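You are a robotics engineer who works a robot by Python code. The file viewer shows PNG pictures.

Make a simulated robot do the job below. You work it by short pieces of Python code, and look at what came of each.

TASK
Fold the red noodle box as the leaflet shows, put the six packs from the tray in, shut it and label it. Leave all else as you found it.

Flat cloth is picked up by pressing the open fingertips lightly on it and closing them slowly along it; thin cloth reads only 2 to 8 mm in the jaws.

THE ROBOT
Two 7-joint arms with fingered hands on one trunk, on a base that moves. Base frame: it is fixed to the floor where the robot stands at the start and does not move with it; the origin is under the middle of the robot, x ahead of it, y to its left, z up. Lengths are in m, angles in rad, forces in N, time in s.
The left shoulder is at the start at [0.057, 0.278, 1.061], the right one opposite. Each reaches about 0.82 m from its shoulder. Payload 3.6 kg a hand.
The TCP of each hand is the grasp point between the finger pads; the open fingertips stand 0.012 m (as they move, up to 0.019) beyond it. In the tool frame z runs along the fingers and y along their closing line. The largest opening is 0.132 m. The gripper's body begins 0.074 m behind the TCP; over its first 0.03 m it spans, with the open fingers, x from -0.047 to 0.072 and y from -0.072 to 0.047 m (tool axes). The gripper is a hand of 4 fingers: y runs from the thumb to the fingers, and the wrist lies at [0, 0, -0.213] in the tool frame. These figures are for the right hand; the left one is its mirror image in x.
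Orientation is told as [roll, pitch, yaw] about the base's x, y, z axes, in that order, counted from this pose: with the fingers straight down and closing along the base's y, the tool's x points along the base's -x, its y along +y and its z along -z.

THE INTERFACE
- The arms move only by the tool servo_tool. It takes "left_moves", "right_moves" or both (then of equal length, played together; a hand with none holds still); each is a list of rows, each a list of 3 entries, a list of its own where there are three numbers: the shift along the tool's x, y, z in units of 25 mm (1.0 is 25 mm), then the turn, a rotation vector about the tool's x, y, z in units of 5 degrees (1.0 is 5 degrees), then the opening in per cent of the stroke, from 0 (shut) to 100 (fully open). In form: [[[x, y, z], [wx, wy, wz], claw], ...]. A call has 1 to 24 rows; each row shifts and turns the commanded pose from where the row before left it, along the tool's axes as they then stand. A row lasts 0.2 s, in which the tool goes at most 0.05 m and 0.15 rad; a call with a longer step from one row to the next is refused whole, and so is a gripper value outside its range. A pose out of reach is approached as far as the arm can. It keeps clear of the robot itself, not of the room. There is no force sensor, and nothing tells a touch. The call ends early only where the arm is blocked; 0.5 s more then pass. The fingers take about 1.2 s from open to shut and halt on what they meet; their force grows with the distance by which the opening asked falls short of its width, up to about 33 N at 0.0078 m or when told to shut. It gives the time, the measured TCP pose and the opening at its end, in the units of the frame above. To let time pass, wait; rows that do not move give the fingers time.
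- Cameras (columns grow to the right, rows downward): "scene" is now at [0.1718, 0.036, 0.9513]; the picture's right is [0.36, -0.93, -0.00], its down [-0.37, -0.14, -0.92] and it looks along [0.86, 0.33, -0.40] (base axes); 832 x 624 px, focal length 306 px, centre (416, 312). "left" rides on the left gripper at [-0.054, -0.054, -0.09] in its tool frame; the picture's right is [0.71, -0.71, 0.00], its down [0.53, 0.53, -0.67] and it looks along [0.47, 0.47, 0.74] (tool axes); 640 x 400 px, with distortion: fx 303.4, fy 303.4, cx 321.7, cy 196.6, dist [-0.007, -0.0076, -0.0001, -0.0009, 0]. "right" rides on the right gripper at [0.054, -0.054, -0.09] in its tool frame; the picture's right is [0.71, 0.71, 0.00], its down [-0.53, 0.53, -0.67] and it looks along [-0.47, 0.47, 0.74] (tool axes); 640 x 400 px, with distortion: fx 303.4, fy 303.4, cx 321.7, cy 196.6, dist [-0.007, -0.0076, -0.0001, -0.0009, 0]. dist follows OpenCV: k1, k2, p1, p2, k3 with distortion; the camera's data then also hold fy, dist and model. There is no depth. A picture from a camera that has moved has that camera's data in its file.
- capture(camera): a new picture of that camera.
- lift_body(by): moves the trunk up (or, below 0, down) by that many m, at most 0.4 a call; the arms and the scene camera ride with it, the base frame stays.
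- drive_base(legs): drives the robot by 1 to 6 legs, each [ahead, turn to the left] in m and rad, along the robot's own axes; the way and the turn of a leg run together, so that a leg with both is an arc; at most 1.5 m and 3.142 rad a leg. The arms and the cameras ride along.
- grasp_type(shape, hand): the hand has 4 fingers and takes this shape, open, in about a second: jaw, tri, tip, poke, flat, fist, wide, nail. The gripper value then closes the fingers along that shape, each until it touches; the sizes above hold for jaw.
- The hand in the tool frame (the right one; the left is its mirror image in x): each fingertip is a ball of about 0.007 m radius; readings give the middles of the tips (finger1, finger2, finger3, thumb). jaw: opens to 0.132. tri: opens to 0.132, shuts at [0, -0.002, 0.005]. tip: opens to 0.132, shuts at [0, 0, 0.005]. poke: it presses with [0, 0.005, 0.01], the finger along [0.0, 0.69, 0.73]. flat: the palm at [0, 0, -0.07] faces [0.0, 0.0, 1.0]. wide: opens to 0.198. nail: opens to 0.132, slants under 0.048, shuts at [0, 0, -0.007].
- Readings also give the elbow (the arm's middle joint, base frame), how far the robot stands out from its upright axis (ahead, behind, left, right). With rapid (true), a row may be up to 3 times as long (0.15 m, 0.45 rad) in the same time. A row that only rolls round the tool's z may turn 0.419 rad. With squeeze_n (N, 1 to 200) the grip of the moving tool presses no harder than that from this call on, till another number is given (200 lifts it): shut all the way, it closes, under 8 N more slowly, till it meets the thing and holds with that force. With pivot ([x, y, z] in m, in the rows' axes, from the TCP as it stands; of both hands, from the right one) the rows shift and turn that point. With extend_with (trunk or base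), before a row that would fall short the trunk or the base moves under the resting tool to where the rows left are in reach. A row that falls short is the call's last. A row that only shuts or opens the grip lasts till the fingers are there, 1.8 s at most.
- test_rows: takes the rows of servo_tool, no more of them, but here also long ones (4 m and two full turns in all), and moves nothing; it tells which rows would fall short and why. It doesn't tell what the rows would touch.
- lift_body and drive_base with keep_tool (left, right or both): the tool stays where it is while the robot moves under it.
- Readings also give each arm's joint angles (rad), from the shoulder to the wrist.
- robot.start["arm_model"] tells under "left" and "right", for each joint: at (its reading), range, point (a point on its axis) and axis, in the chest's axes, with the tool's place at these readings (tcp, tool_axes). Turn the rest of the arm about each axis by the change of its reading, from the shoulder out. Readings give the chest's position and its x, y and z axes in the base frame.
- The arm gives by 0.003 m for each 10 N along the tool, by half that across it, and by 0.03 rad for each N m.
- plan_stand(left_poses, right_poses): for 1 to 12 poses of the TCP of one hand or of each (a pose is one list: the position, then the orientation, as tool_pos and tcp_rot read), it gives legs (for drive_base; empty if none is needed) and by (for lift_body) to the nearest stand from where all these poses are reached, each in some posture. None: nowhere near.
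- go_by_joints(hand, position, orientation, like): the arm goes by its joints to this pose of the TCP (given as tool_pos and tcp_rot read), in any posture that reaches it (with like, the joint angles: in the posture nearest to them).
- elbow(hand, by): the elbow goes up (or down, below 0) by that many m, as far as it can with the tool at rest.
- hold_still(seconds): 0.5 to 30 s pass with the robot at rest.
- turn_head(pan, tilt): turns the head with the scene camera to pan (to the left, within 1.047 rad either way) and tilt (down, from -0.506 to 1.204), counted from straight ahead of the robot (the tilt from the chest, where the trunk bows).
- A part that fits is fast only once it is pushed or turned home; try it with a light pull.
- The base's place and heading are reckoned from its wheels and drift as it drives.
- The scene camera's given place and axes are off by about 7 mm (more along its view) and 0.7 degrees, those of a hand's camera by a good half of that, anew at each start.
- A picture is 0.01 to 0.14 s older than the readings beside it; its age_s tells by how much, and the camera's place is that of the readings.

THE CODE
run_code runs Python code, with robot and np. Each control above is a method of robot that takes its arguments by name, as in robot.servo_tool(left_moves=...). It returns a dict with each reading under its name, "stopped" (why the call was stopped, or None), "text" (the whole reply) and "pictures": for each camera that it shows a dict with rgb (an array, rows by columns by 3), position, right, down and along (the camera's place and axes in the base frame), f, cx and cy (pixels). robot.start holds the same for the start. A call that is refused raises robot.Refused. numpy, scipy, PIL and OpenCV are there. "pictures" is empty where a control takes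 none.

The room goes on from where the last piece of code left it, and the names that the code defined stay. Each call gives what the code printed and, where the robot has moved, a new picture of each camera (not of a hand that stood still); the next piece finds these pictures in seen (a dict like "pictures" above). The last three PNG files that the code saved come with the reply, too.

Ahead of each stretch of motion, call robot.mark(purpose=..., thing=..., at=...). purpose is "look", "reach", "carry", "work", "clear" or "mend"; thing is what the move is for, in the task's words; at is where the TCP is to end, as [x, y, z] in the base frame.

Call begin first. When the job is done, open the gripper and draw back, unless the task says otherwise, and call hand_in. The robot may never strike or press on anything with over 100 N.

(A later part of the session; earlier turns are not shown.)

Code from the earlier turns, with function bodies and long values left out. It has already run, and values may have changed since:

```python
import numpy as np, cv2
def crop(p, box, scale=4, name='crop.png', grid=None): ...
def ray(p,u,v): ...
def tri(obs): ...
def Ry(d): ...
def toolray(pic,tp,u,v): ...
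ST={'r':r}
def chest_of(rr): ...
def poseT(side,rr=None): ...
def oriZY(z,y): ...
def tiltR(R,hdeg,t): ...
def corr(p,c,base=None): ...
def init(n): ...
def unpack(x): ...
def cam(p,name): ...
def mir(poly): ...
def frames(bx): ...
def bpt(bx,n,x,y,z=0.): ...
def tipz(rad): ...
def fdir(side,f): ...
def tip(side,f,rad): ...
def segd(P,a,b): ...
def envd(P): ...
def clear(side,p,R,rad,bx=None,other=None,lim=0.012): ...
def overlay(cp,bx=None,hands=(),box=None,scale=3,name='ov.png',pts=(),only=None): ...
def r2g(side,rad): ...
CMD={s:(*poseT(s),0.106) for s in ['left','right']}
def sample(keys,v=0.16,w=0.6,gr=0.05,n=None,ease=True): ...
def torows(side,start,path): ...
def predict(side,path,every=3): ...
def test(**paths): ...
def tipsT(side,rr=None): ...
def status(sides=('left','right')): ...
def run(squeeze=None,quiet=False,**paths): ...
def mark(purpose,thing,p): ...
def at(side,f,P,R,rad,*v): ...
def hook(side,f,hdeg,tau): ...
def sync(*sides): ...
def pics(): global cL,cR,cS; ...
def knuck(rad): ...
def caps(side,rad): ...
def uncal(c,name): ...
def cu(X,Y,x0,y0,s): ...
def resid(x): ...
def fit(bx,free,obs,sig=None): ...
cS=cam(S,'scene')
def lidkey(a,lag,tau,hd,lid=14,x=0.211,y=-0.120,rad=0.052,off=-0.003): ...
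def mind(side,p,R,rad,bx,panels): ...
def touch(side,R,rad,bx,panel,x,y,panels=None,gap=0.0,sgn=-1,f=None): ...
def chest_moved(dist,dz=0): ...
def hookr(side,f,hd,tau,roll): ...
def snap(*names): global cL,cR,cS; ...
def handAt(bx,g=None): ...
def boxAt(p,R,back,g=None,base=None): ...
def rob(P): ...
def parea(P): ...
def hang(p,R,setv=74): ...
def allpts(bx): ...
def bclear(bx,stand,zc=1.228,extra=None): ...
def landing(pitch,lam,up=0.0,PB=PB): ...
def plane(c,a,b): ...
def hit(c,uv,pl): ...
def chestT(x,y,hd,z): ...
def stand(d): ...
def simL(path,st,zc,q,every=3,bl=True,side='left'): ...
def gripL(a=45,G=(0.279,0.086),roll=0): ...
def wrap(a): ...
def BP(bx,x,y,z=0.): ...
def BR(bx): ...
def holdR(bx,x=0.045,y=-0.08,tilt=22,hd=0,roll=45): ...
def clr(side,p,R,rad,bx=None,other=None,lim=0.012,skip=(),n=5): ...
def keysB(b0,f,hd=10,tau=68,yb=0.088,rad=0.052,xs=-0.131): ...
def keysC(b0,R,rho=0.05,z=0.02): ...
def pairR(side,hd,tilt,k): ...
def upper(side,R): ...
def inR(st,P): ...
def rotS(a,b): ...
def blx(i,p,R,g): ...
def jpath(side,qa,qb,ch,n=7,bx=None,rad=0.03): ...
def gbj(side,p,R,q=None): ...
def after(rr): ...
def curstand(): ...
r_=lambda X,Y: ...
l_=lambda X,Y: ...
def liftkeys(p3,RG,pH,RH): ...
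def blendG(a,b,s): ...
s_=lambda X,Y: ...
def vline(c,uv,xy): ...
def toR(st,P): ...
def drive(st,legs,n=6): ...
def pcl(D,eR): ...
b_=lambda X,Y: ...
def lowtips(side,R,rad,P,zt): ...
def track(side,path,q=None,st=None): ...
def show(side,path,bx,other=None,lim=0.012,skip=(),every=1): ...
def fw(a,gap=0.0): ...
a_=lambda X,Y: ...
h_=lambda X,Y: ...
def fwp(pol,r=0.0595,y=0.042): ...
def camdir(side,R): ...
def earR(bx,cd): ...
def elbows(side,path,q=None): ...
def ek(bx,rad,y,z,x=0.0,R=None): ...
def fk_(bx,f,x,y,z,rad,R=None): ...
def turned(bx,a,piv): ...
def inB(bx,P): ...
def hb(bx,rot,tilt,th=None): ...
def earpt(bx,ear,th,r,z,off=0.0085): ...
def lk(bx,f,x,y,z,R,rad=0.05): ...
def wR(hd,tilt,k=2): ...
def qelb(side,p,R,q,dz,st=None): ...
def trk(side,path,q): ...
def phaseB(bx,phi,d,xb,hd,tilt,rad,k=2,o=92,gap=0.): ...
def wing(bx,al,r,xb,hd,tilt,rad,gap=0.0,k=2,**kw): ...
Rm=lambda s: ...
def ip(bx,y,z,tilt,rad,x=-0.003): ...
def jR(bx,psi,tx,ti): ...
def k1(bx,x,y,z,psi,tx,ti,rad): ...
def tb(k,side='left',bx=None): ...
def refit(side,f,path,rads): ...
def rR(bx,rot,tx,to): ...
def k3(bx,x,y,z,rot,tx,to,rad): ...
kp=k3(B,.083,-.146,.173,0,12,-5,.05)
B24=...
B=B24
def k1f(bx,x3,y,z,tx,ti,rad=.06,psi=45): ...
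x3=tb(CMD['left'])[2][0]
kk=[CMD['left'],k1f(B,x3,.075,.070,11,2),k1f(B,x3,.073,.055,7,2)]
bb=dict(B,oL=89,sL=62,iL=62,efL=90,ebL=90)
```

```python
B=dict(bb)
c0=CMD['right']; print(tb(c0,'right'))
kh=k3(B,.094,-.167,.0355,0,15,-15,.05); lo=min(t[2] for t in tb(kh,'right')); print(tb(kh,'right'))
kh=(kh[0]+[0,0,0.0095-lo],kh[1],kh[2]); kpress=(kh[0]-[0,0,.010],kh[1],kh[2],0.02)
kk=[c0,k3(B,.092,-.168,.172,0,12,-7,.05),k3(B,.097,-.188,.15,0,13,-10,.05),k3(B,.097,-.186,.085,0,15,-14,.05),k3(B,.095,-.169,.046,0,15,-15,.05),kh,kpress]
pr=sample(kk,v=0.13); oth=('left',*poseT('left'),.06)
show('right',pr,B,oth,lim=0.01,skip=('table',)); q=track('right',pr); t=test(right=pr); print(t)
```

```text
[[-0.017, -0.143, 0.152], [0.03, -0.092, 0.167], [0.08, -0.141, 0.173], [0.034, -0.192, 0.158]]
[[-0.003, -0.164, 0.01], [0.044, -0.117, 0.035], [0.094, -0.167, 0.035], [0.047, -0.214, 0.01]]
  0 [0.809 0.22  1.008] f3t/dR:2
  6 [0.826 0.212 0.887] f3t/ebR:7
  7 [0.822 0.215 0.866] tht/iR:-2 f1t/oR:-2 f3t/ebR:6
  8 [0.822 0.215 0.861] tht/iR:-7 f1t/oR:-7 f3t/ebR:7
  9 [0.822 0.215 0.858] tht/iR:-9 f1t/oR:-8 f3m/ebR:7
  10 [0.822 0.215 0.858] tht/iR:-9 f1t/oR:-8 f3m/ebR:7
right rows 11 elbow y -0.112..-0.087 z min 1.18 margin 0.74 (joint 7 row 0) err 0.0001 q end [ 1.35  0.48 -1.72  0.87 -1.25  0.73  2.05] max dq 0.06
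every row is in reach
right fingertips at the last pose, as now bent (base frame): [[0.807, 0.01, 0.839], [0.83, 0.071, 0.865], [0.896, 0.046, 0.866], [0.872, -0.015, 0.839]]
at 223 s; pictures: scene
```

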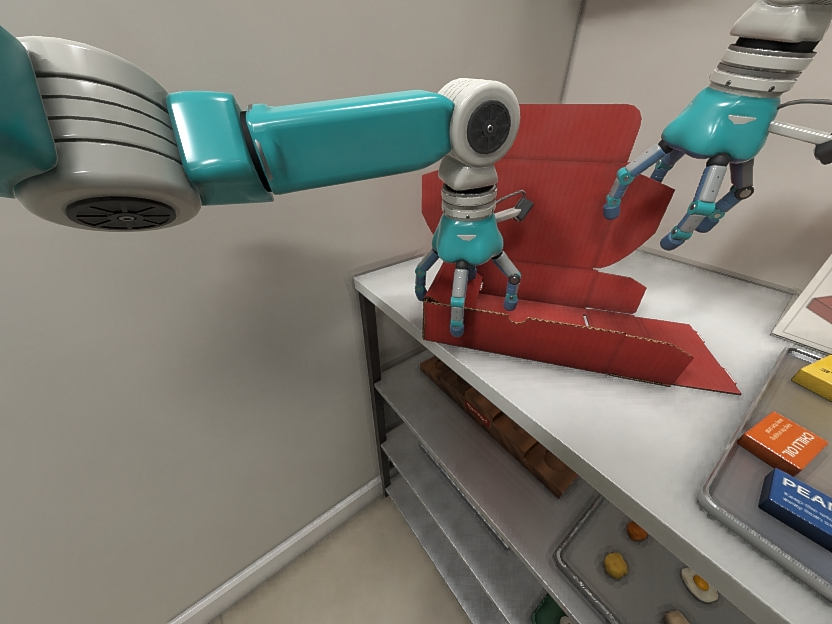

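```python
kk=[c0,k3(B,.093,-.168,.172,0,12,-7,.05),k3(B,.098,-.188,.15,0,13,-10,.05),k3(B,.098,-.186,.085,0,15,-14,.05),k3(B,.095,-.169,.046,0,15,-15,.05),(*kh,.04),kpress]
pr=sample(kk,v=0.13); print([round(p[2],3) for p,_,_ in pr])
mark('reach','hold the box blank down by its right wing',kh[0])
run(right=pr); status(['left'])
snap()
overlay(cL,B,[('left',*poseT('left'),.06)],None,1.8,'b.png',only=['iL','oL','efL','ebL'])
overlay(cS,B,[],(380,90,760,400),3.2,'a.png')
```

```text
[np.float64(1.008), np.float64(1.005), np.float64(0.984), np.float64(0.96), np.float64(0.934), np.float64(0.909), np.float64(0.884), np.float64(0.873), np.float64(0.867), np.float64(0.862), np.float64(0.859), np.float64(0.858)]
right p [0.826 0.214 0.869] dev mm [ 3.6 -1.5 10.6] rot dev deg [-0.53 -0.1  -0.2 ] open 0.0862 elbow [ 0.695 -0.096  1.189] q [ 1.36  0.49 -1.71  0.88 -1.25  0.76  2.06]
left p [0.612 0.359 0.893] dev mm [-0.9  0.9 -0.6] rot dev deg [ 0.09 -0.21  0.14] open 0.106 elbow [0.308 0.426 1.092] q [ 1.    0.35 -0.89  1.29  0.89 -1.57  2.57]
at 226 s; pictures: scene, right, b.png, a.png
```

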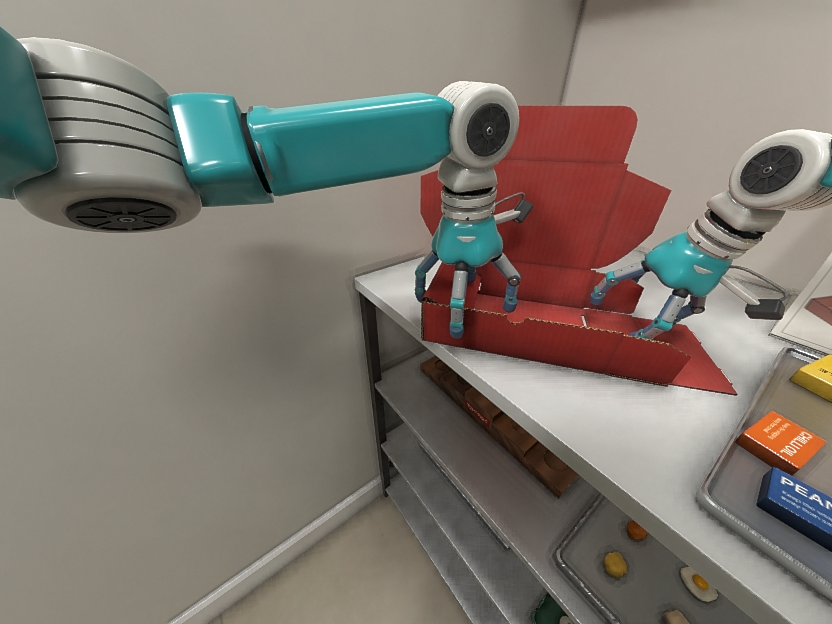

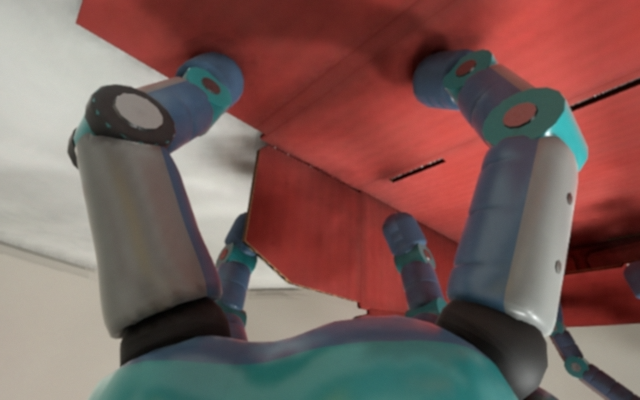

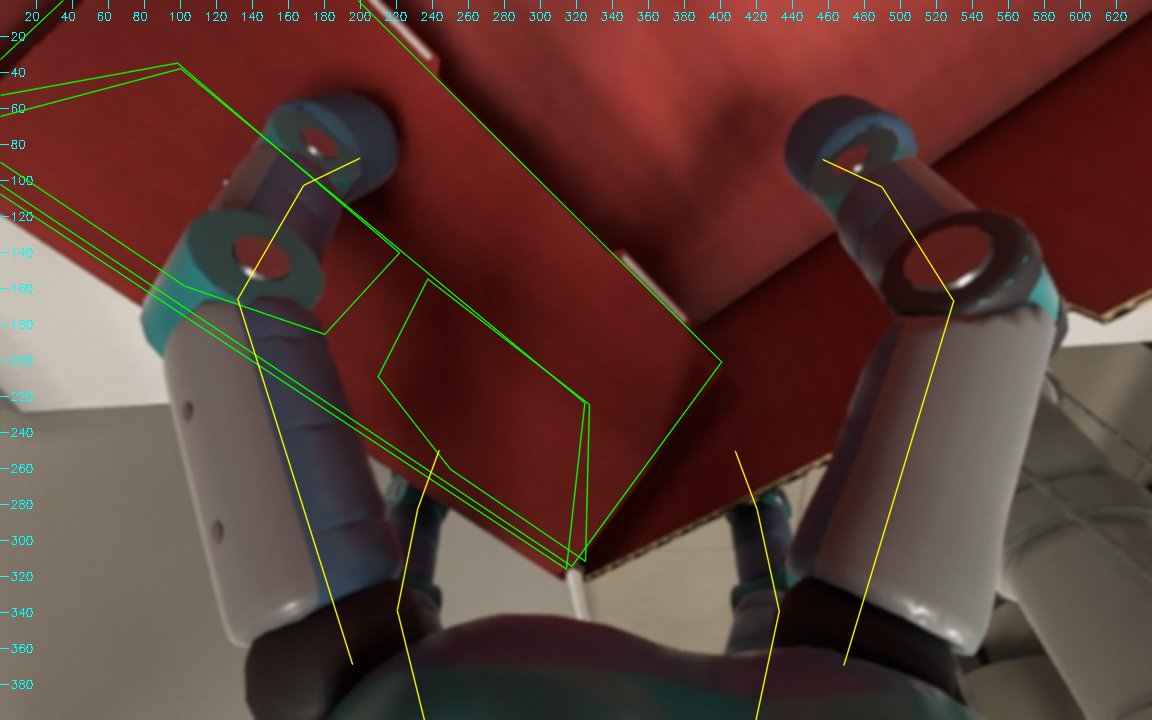

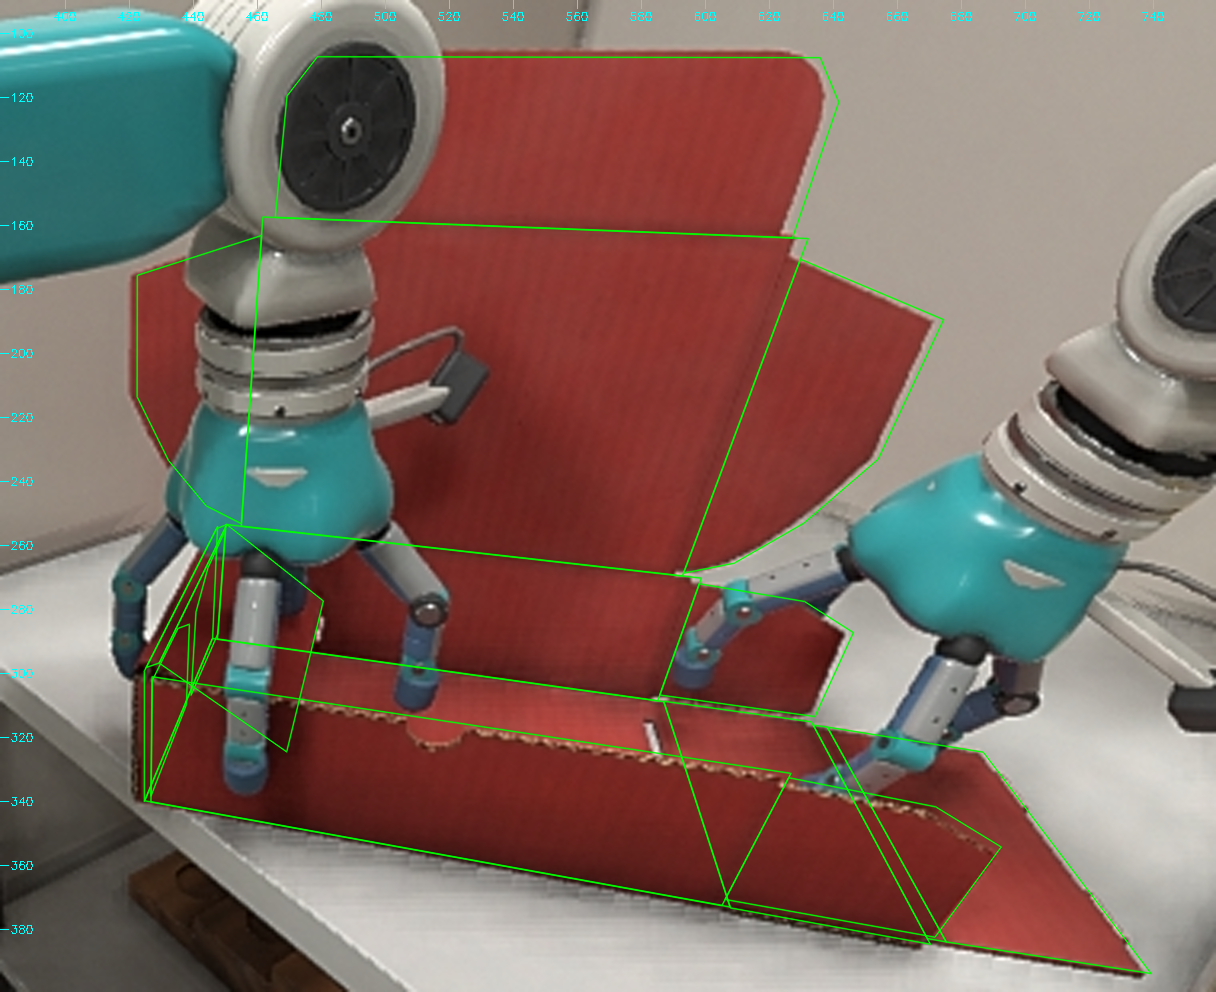

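```python
B25=fit(dict(B,back=86),['x','y','yaw','oL','sL'],[(cL,{'LWf':(399,208),'oLf':(314,322),('oL',0.03,0.1868):(0,121)}),(cS,{'RWf':(737,394.5),'RWb':(685.5,325),'bFL':(422.5,340.5)})])
B=dict(B,x=B25['x'],y=B25['y'],yaw=B25['yaw'],back=86)
print('cmd',tb(CMD['left']))
x3=tb(CMD['left'])[2][0]
kk=[CMD['left'],k1f(B,x3,.075,.037,5,1),k1f(B,x3,.081,.023,3,-1),k1f(B,x3,.091,.019,2,-3)]
for k,ph in zip(kk,(124,141,153,166)): print(tb(k),clr('left',*k,dict(B,oL=89,sL=ph/2,iL=ph/2,efL=90,ebL=90),('right',*CMD['right']),lim=0.012,skip=('table',)))
mark('work','fold the left inner wall of the box down against the ears',kk[-1][0])
run(left=sample(kk,v=0.035)); status(['right']); print('now',inB(B,tipsT('left')).round(3))
snap()
bb=dict(B,oL=87,sL=75,iL=90,efL=90,ebL=90)
overlay(cL,bb,[('left',*poseT('left'),.06)],None,1.8,'b.png',only=['iL','oL','sL'])
overlay(cS,bb,[],(390,230,570,380),6,'a.png')
```

```text
{'x': 0.6977, 'y': 0.3308, 'yaw': 33.2849, 'back': 86, 'lid': 4.5, 'front': 87, 'ebL': 90, 'efL': 90, 'oL': 92.0778, 'sL': 33.0432, 'iL': 62} res [ -0.    0.  -35.  -27.8  41.5   0.3  -2.3  -1.    4.6   0.3   3.7  -9.5]
cmd [[0.004, 0.073, 0.055], [-0.059, 0.129, 0.046], [-0.115, 0.065, 0.04], [-0.052, 0.009, 0.05]]
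[[0.004, 0.073, 0.055], [-0.059, 0.129, 0.046], [-0.115, 0.065, 0.04], [-0.052, 0.009, 0.05]] f1t/iL:-1 f2t/oL:-0 f2t/efL:3 f2m/sL:3
[[0.005, 0.075, 0.037], [-0.055, 0.135, 0.031], [-0.115, 0.075, 0.027], [-0.055, 0.015, 0.033]] f1t/iL:-1 f2t/oL:6 f2p/sL:8 f2t/efL:9
[[0.005, 0.081, 0.023], [-0.055, 0.141, 0.021], [-0.115, 0.081, 0.017], [-0.055, 0.021, 0.019]] f1t/iL:-3 f2p/sL:5 f2p/oL:5 tht/base:9 f2p/efL:9
[[0.005, 0.091, 0.019], [-0.055, 0.151, 0.02], [-0.115, 0.091, 0.015], [-0.055, 0.031, 0.014]] f1t/iL:-1 tht/base:4 f2p/oL:10 f2p/sL:10
left p [0.602 0.376 0.862] dev mm [ 0.2 -0.6 -1. ] rot dev deg [ 0.06 -0.03  0.09] open 0.1059 elbow [0.322 0.414 1.091] q [ 1.02  0.3  -0.93  1.12  0.92 -1.59  2.43]
right p [0.826 0.214 0.869] dev mm [ 3.5 -1.6 10.8] rot dev deg [-0.33  0.38  0.14] open 0.0863 elbow [ 0.693 -0.095  1.192] q [ 1.36  0.49 -1.7   0.87 -1.25  0.77  2.05]
now [[ 0.005  0.09   0.019]
 [-0.055  0.149  0.019]
 [-0.114  0.091  0.013]
 [-0.055  0.03   0.013]]
at 228 s; pictures: scene, left, b.png, a.png
```

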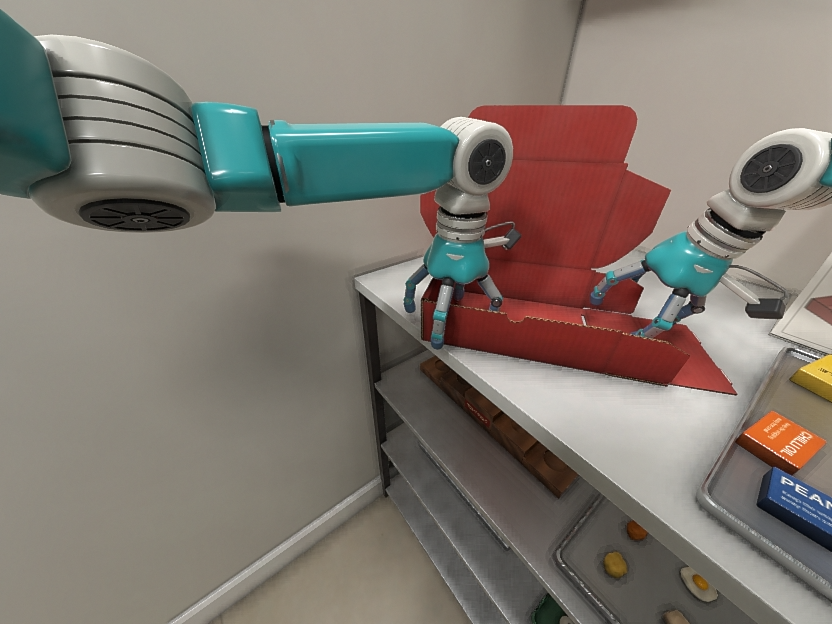

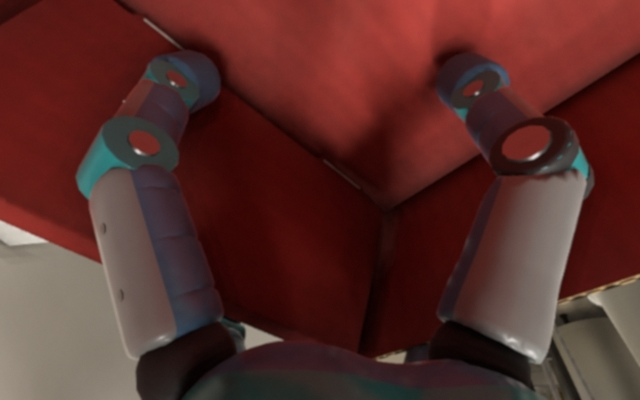

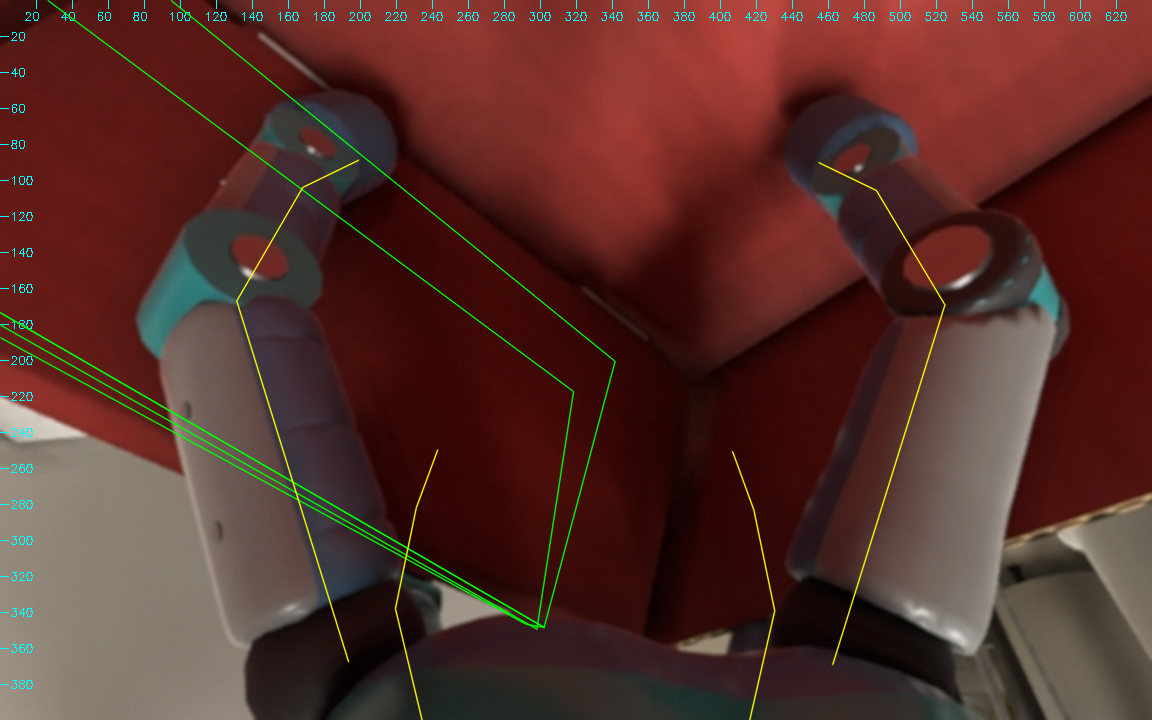

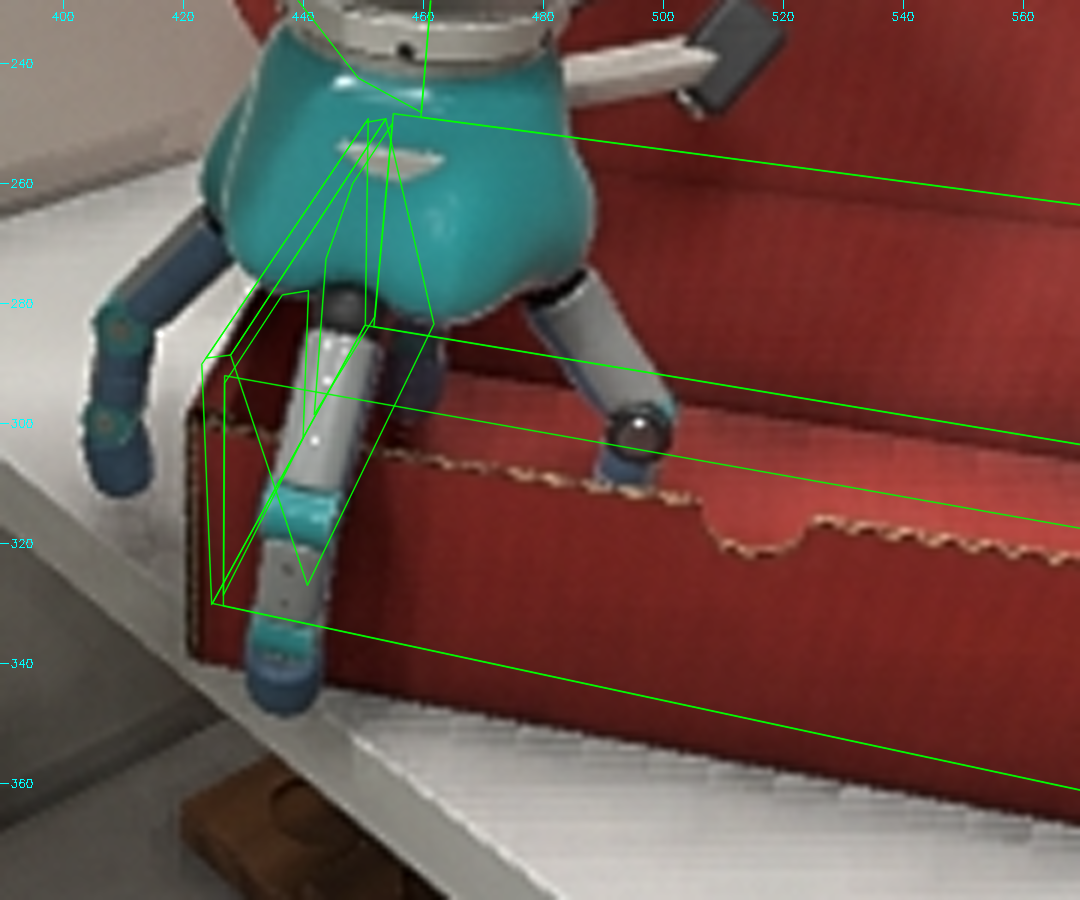

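```python
crop(cL,(120,0,440,240),4,'a.png',20)
b0=dict(B24,back=86,front=87,efL=90,ebL=90,oL=88,sL=75,iL=88)
B26=fit(b0,['x','y','yaw','iL'],[(cL,{'LWf':(383,209),('iL',-0.0275,0.2605):(323,160),('iL',-0.0525,0.2605):(362,189),('iL',0.0525,0.2605):(143,18)}),(cS,{'RWf':(737,394.5),'RWb':(685.5,325),'bFL':(421.5,339.5)})])
overlay(cL,B26,[],None,1.8,'b.png',only=['iL','oL','sL'],pts=[bpt(B26,'base',x,y,.001) for x,y in [(-.0765,0.02),(-.0765,.05),(-.0765,.08),(-.04,.1118),(.04,.1118)]])
print('now',inB(B26,tipsT('left')).round(4))
```

```text
{'x': 0.685, 'y': 0.3219, 'yaw': 36.7598, 'back': 86, 'lid': 4.5, 'front': 87, 'ebL': 90, 'efL': 90, 'oL': 88, 'sL': 75, 'iL': 83.5173} res [ 4.6  5.9 -1.   0.4  0.3  2.5 -6.5 -0.2  2.1 -0.5  1.2 -0.5  3.3  1.2]
now [[ 0.026  0.089  0.019]
 [-0.03   0.152  0.019]
 [-0.093  0.097  0.013]
 [-0.038  0.033  0.013]]
at 228 s; pictures: a.png, b.png
```

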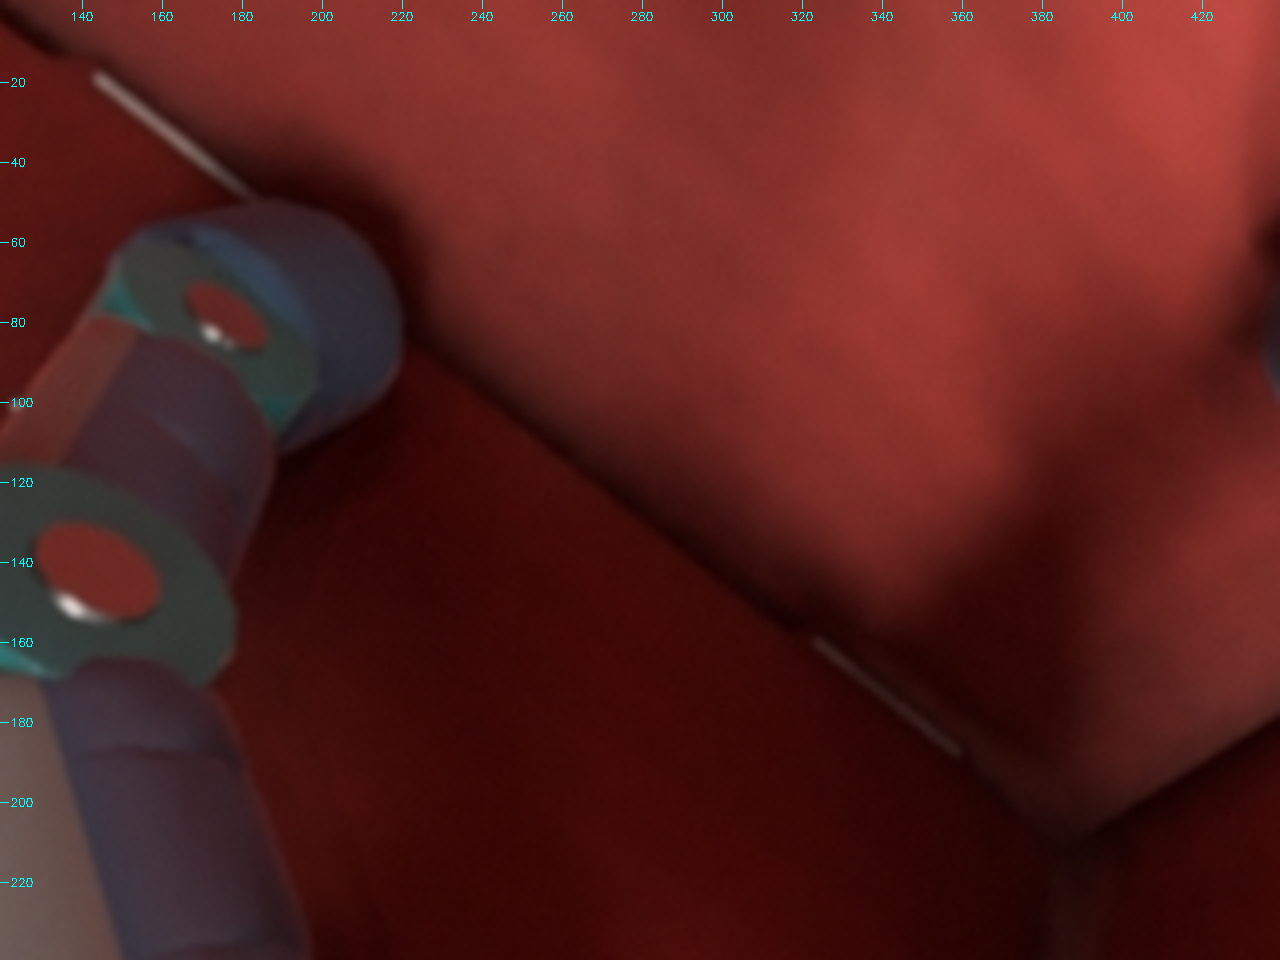

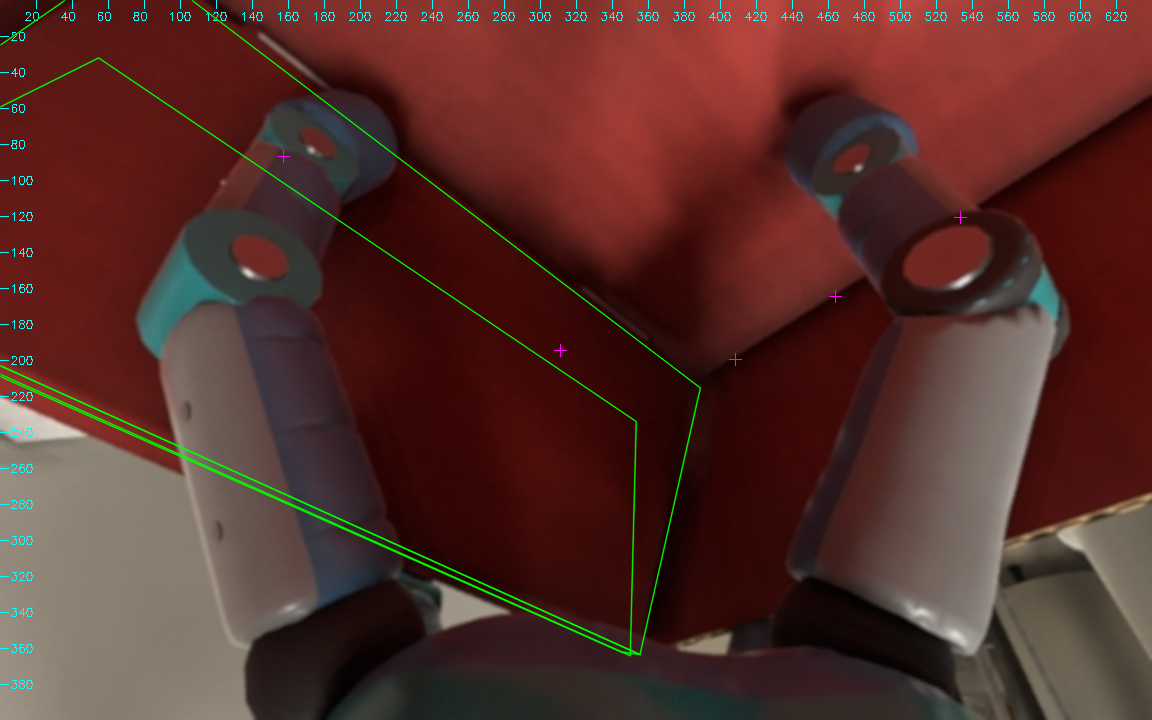

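```python
B=dict(B26)
Rk=jR(B,42,2,-5)
kk=[CMD['left'],at('left','f1',BP(B,.026,.107,.020),Rk,.06)]
print(tb(kk[0]),tb(kk[1]),clr('left',*kk[1],dict(B,oL=89,sL=90,iL=90),None,lim=0.012,skip=('table',)))
mark('work','press the left inner wall of the box out against the ears',kk[-1][0])
run(left=sample(kk,v=0.02)); status(['right']); print('now',inB(B,tipsT('left')).round(4)); print(ST['r']['text'])
snap()
bb=dict(B,oL=89,sL=90,iL=90)
overlay(cL,bb,[],None,1.8,'b.png',only=['iL','oL','sL'],pts=[bpt(B26,'base',x,y,.001) for x,y in [(-.04,.1118),(.04,.1118)]])
crop(cS,(390,230,570,380),6,'a.png')
```

```text
[[0.026, 0.09, 0.019], [-0.03, 0.154, 0.02], [-0.094, 0.097, 0.015], [-0.037, 0.034, 0.014]] [[0.026, 0.107, 0.02], [-0.031, 0.17, 0.024], [-0.094, 0.113, 0.016], [-0.037, 0.051, 0.013]] f1t/iL:-4 f3p/front:-1 f1t/ebL:-1 f1p/sL:0 f1t/oL:2
left p [0.595 0.383 0.864] dev mm [ 2.7 -6.9 -0.1] rot dev deg [-0.28 -0.3  -1.7 ] open 0.1055 elbow [0.315 0.421 1.092] q [ 1.02  0.33 -0.94  1.14  0.91 -1.61  2.41]
right p [0.821 0.219 0.869] dev mm [-1.1  4.1 11.1] rot dev deg [ 0.14  0.29 -0.28] open 0.0864 elbow [ 0.69  -0.088  1.19 ] q [ 1.36  0.49 -1.7   0.88 -1.25  0.76  2.06]
now [[ 0.024  0.098  0.021]
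 [-0.031  0.162  0.023]
 [-0.095  0.108  0.016]
 [-0.041  0.043  0.014]]
clock: 229.4
left_tool_pos: [0.665, 0.2406, 0.8641]
left_tcp_rot: [0.082, -0.032, 0.334]
left_opening: 0.1055
left_shape: wide
left_fingertips: [[-0.0603, 0.0, 0.0045], [-0.0002, 0.0589, 0.0049], [0.0598, -0.0003, 0.0051], [0.0002, -0.0601, 0.0044]]
left_joint angles: [1.018, 0.326, -0.941, 1.14, 0.913, -1.606, 2.407]
left_elbow: [0.4005, 0.3405, 1.0918]
right_tool_pos: [0.8493, 0.0311, 0.869]
right_tcp_rot: [0.273, -0.256, 0.378]
right_opening: 0.0864
right_shape: wide
right_fingertips: [[0.0493, -0.0004, 0.0053], [0.0003, 0.0498, 0.0056], [-0.0497, -0.0006, 0.0046], [-0.0002, -0.0483, 0.0052]]
right_joint angles: [1.363, 0.487, -1.705, 0.876, -1.246, 0.756, 2.061]
right_elbow: [0.6534, -0.2395, 1.1904]
left joints allow a turn about the tool's z of: [5.585, -1.047]
trunk travel left (down, up): [-0.509, 0.167]
robot x, y, heading: [0.214, -0.0585, 0.354]
stands out: [0.687, 0.261, 0.385, 0.404]
chest position: [0.218, -0.0581, 1.2317]
chest axes: [[0.937, 0.3492, -0.008], [-0.3492, 0.937, 0.0003], [0.0076, 0.0025, 1.0]]
head pan, tilt: [0.349, 0.599]
at 229 s; pictures: scene, right, left, b.png, a.png
```

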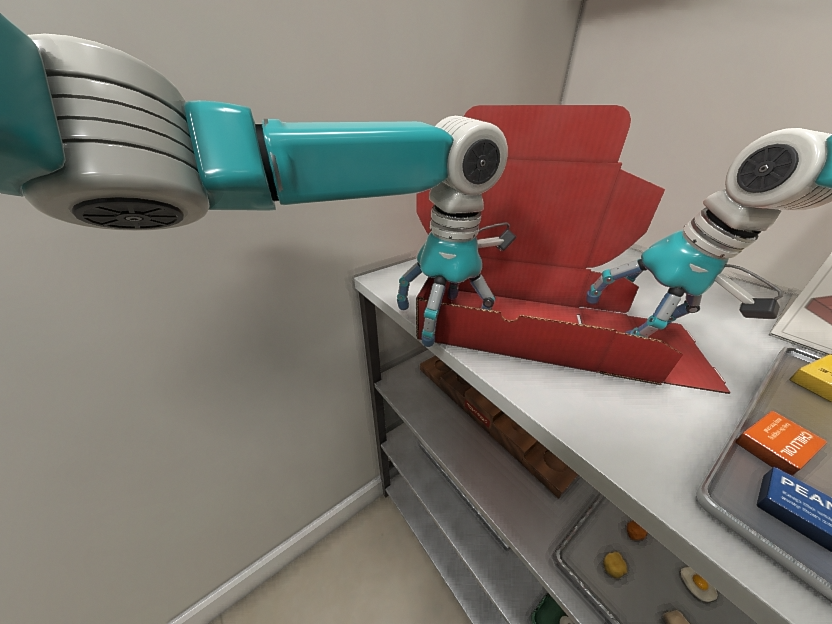

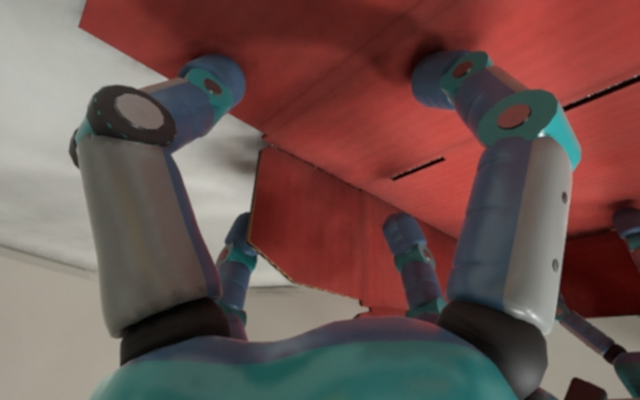

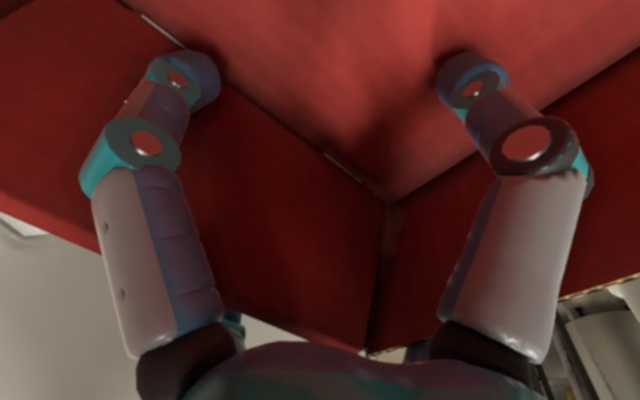

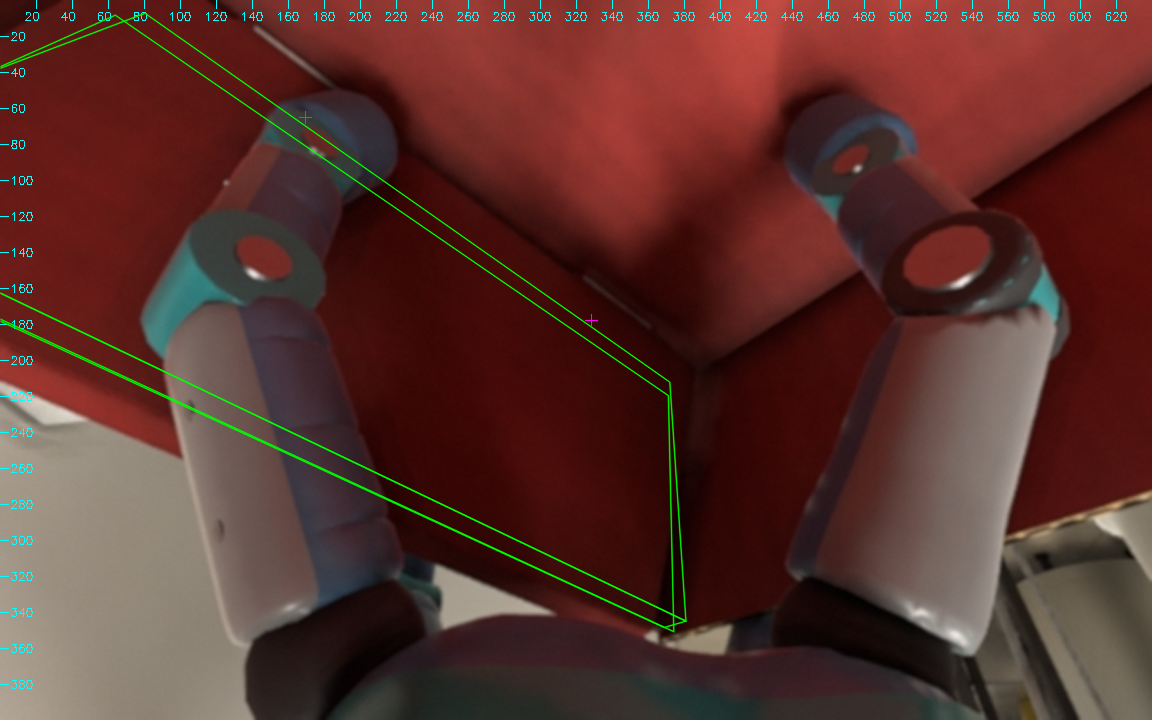

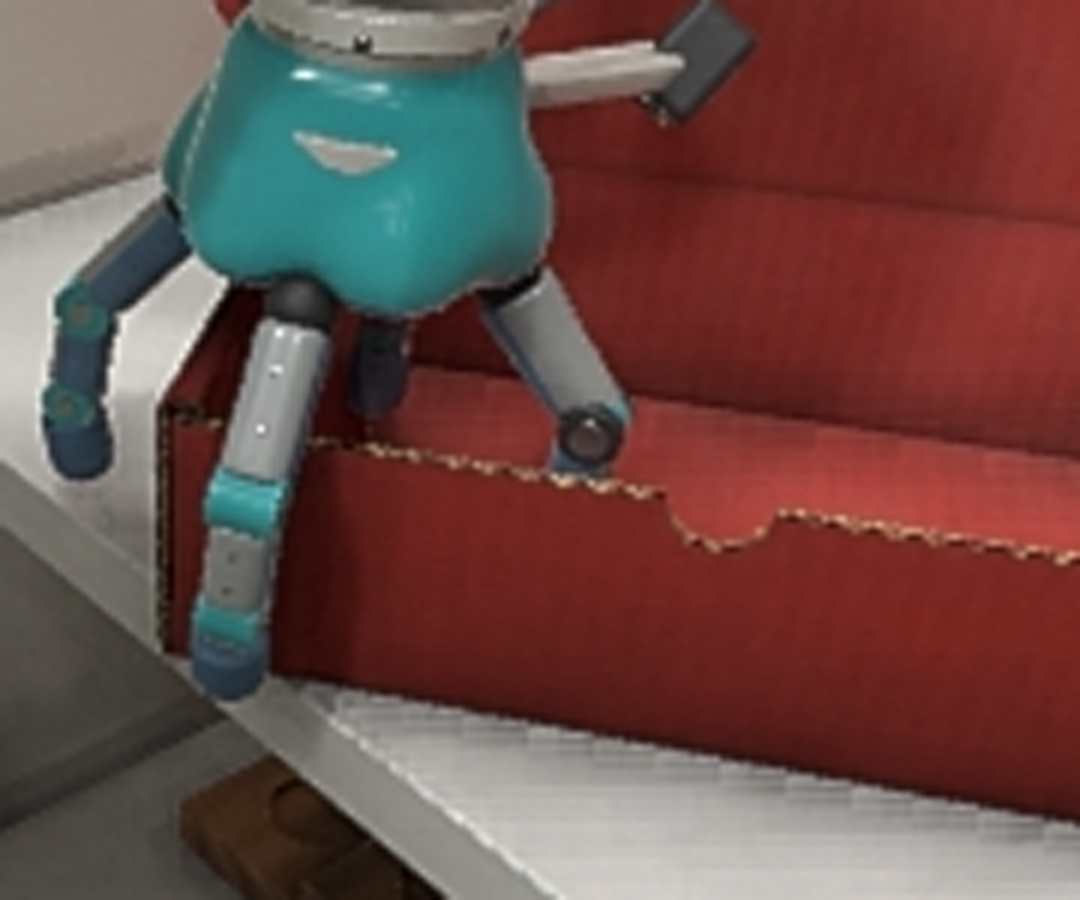

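```python
def enh(c,box,scale,name,lo=0,hi=140,grid=20):
    x0,y0,x1,y1=box; im=c['rgb'].astype(float); im=np.clip((im-lo)/(hi-lo),0,1)**0.7*255
    crop(im.astype(np.uint8),box,scale,name,grid)
enh(cL,(280,110,460,380),4,'a.png',0,130)
enh(cL,(90,0,260,110),6,'b.png',0,170)
enh(cR,(520,170,640,340),6,'c.png',0,150)
```

```text
at 229 s; pictures: a.png, b.png, c.png
```

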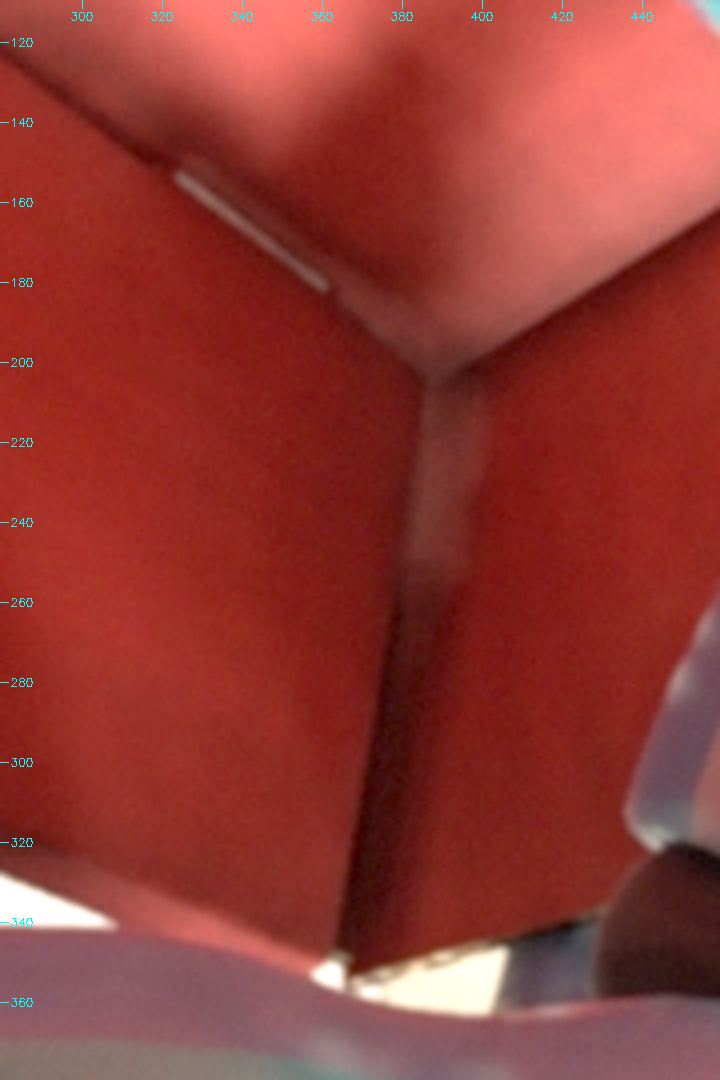

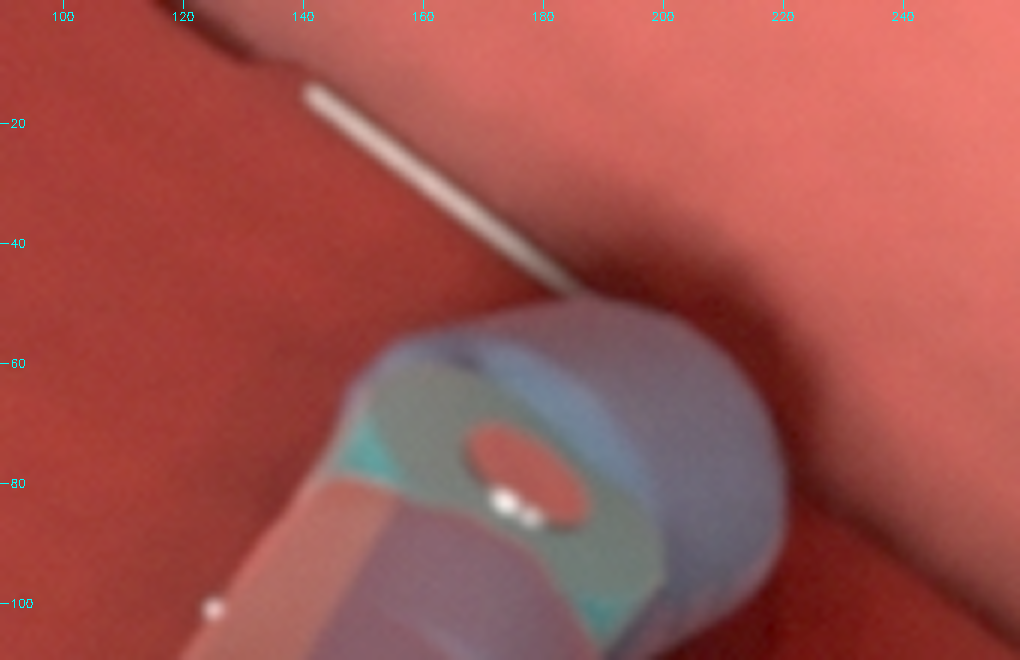

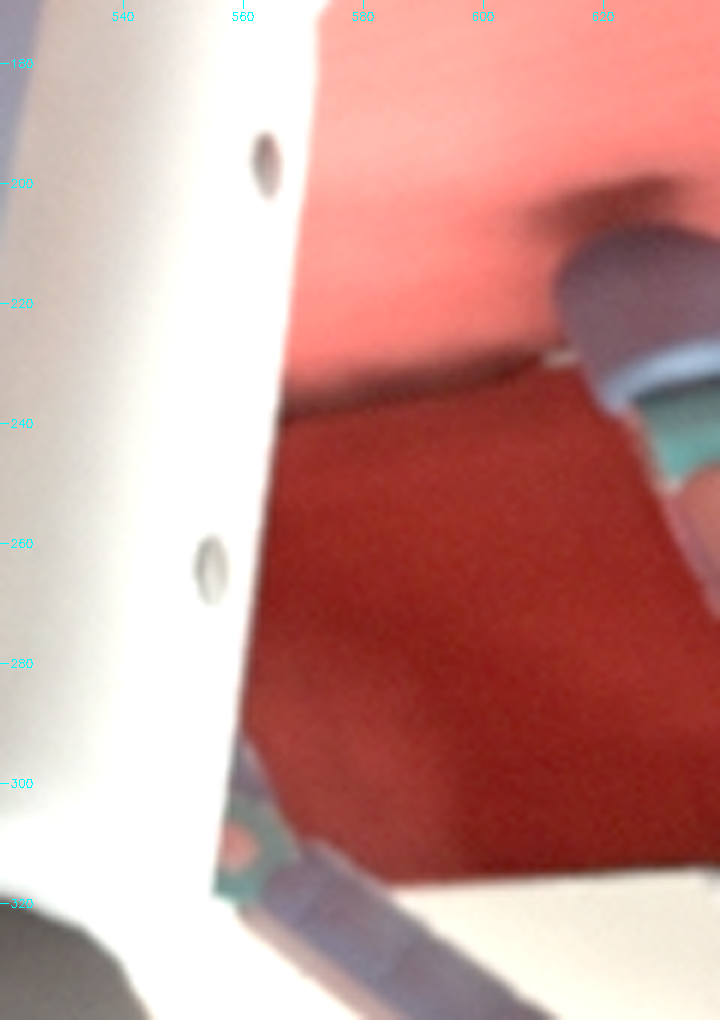

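```python
def onplane(c,u,v,bx,axis,val):
    o,d=ray(c,u,v); o=inB(bx,o)[0]; d=d@BR(bx); return o+d*(val-o[axis])/d[axis]
B27=fit(dict(B,sL=80,iL=86),['x','y','yaw'],[(cS,{'RWf':(729.5,392.5),'RWb':(681,323.5),'bFL':(417,338.5)})])
for bx in (B27,):
    print('cam',inB(bx,cL['position']).round(4))
    for nm,uv,z in [('outer top corner',(357,353),.0695),('inner top corner',(363,348),.0695),('front top corner',(367,355),.068),('front top edge',(420,339),.068),('foot corner',(386,203),.004),('crease',(460,160),.0015),('crease',(640,47),.0015),('tab f1',(323.5,153),.003),('tab f2',(361,181.5),.003),('tab b',(141,14.5),.003),('outer top',(0,213),.0695),('outer top',(100,254),.0695),('outer top',(280,327),.0695),('inner top',(0,192),.0695),('inner top',(280,318),.0695)]:
        print(nm,onplane(cL,*uv,bx,2,z).round(4))
print(inB(B27,tri([(cL,141,14.5),(cR,610,229)])[0]).round(4),tri([(cL,141,14.5),(cR,610,229)])[1])
for nm,uv in [('slot b end',(392,180)),('slot b end2',(444,159)),('slot f',(563,108))]: print(nm,onplane(cR,*uv,B27,2,.0015).round(4))
print('tab b from right',onplane(cR,610,229,B27,2,.003).round(4))
print(inB(B27,tipsT('left')).round(4))
```

```text
{'x': 0.6804, 'y': 0.3302, 'yaw': 36.2555, 'back': 86, 'lid': 4.5, 'front': 87, 'ebL': 90, 'efL': 90, 'oL': 88, 'sL': 80, 'iL': 86} res [-0.2  0.4 -0.7  0.4  1.2  0. ]
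cam [[0.015 0.026 0.113]]
outer top corner [-0.075  0.114  0.07 ]
inner top corner [-0.072  0.109  0.07 ]
front top corner [-0.082  0.116  0.068]
front top edge [-0.081  0.09   0.068]
foot corner [-0.072  0.092  0.004]
crease [-0.077  0.053  0.002]
crease [-0.078 -0.012  0.002]
tab f1 [-0.03   0.091  0.003]
tab f2 [-0.054  0.091  0.003]
tab b [0.051 0.091 0.003]
outer top [0.043 0.122 0.07 ]
outer top [0.019 0.121 0.07 ]
outer top [-0.041  0.119  0.07 ]
inner top [0.043 0.112 0.07 ]
inner top [-0.037  0.113  0.07 ]
[[0.005 0.066 0.024]] [156.80760452133947, 54.1170824022211]
slot b end [ 0.054 -0.111  0.002]
slot b end2 [ 0.023 -0.112  0.002]
slot f [-0.028 -0.114  0.002]
tab b from right [-0.031  0.089  0.003]
[[ 0.022  0.089  0.021]
 [-0.034  0.152  0.023]
 [-0.098  0.098  0.016]
 [-0.042  0.034  0.014]]
at 229 s; pictures: none, as the robot has not moved
```

```python
B=dict(B27); print('cmd',tb(CMD['left']))
y0=tb(CMD['left'])[0][1]
ka=at('left','f1',BP(B,.018,y0,.015),jR(B,33,0,-3),.06)
kb=at('left','f1',BP(B,.018,y0+.014,.0165),jR(B,33,0,-3),.06)
for k,y in ((ka,.089),(kb,.1035)):
    kx=at('left','f1',BP(B,.018,y,.015),k[1],.06); print(tb(kx),clr('left',*kx,dict(B,sL=80 if y<.1 else 62,iL=84 if y<.1 else 118),None,lim=0.008,skip=('table',)))
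kr=(CMD['right'][0]-[0,0,.012],CMD['right'][1],CMD['right'][2])
mark('work','press the left inner wall of the box out against the ears',kb[0])
pl=sample([CMD['left'],ka],n=4)+sample([ka,kb],n=5); pr=sample([CMD['right'],kr],n=4)
print(test(left=pl))
```

```text
cmd [[0.024, 0.098, 0.02], [-0.034, 0.16, 0.024], [-0.096, 0.103, 0.016], [-0.039, 0.041, 0.013]]
[[0.018, 0.089, 0.015], [-0.028, 0.16, 0.019], [-0.099, 0.114, 0.016], [-0.053, 0.043, 0.013]] f1t/iL:-2 f3p/front:1 tht/base:3 f3p/efL:4 f3p/sL:7
[[0.018, 0.104, 0.015], [-0.028, 0.175, 0.019], [-0.099, 0.128, 0.016], [-0.053, 0.057, 0.013]] f1t/iL:1 f1t/ebL:3 tht/base:3 f1p/sL:3 f3p/front:3
every row is in reach
left fingertips at the last pose, as now bent (base frame): [[0.709, 0.282, 0.857], [0.638, 0.327, 0.86], [0.592, 0.258, 0.858], [0.662, 0.211, 0.854]]
at 229 s; pictures: scene
```

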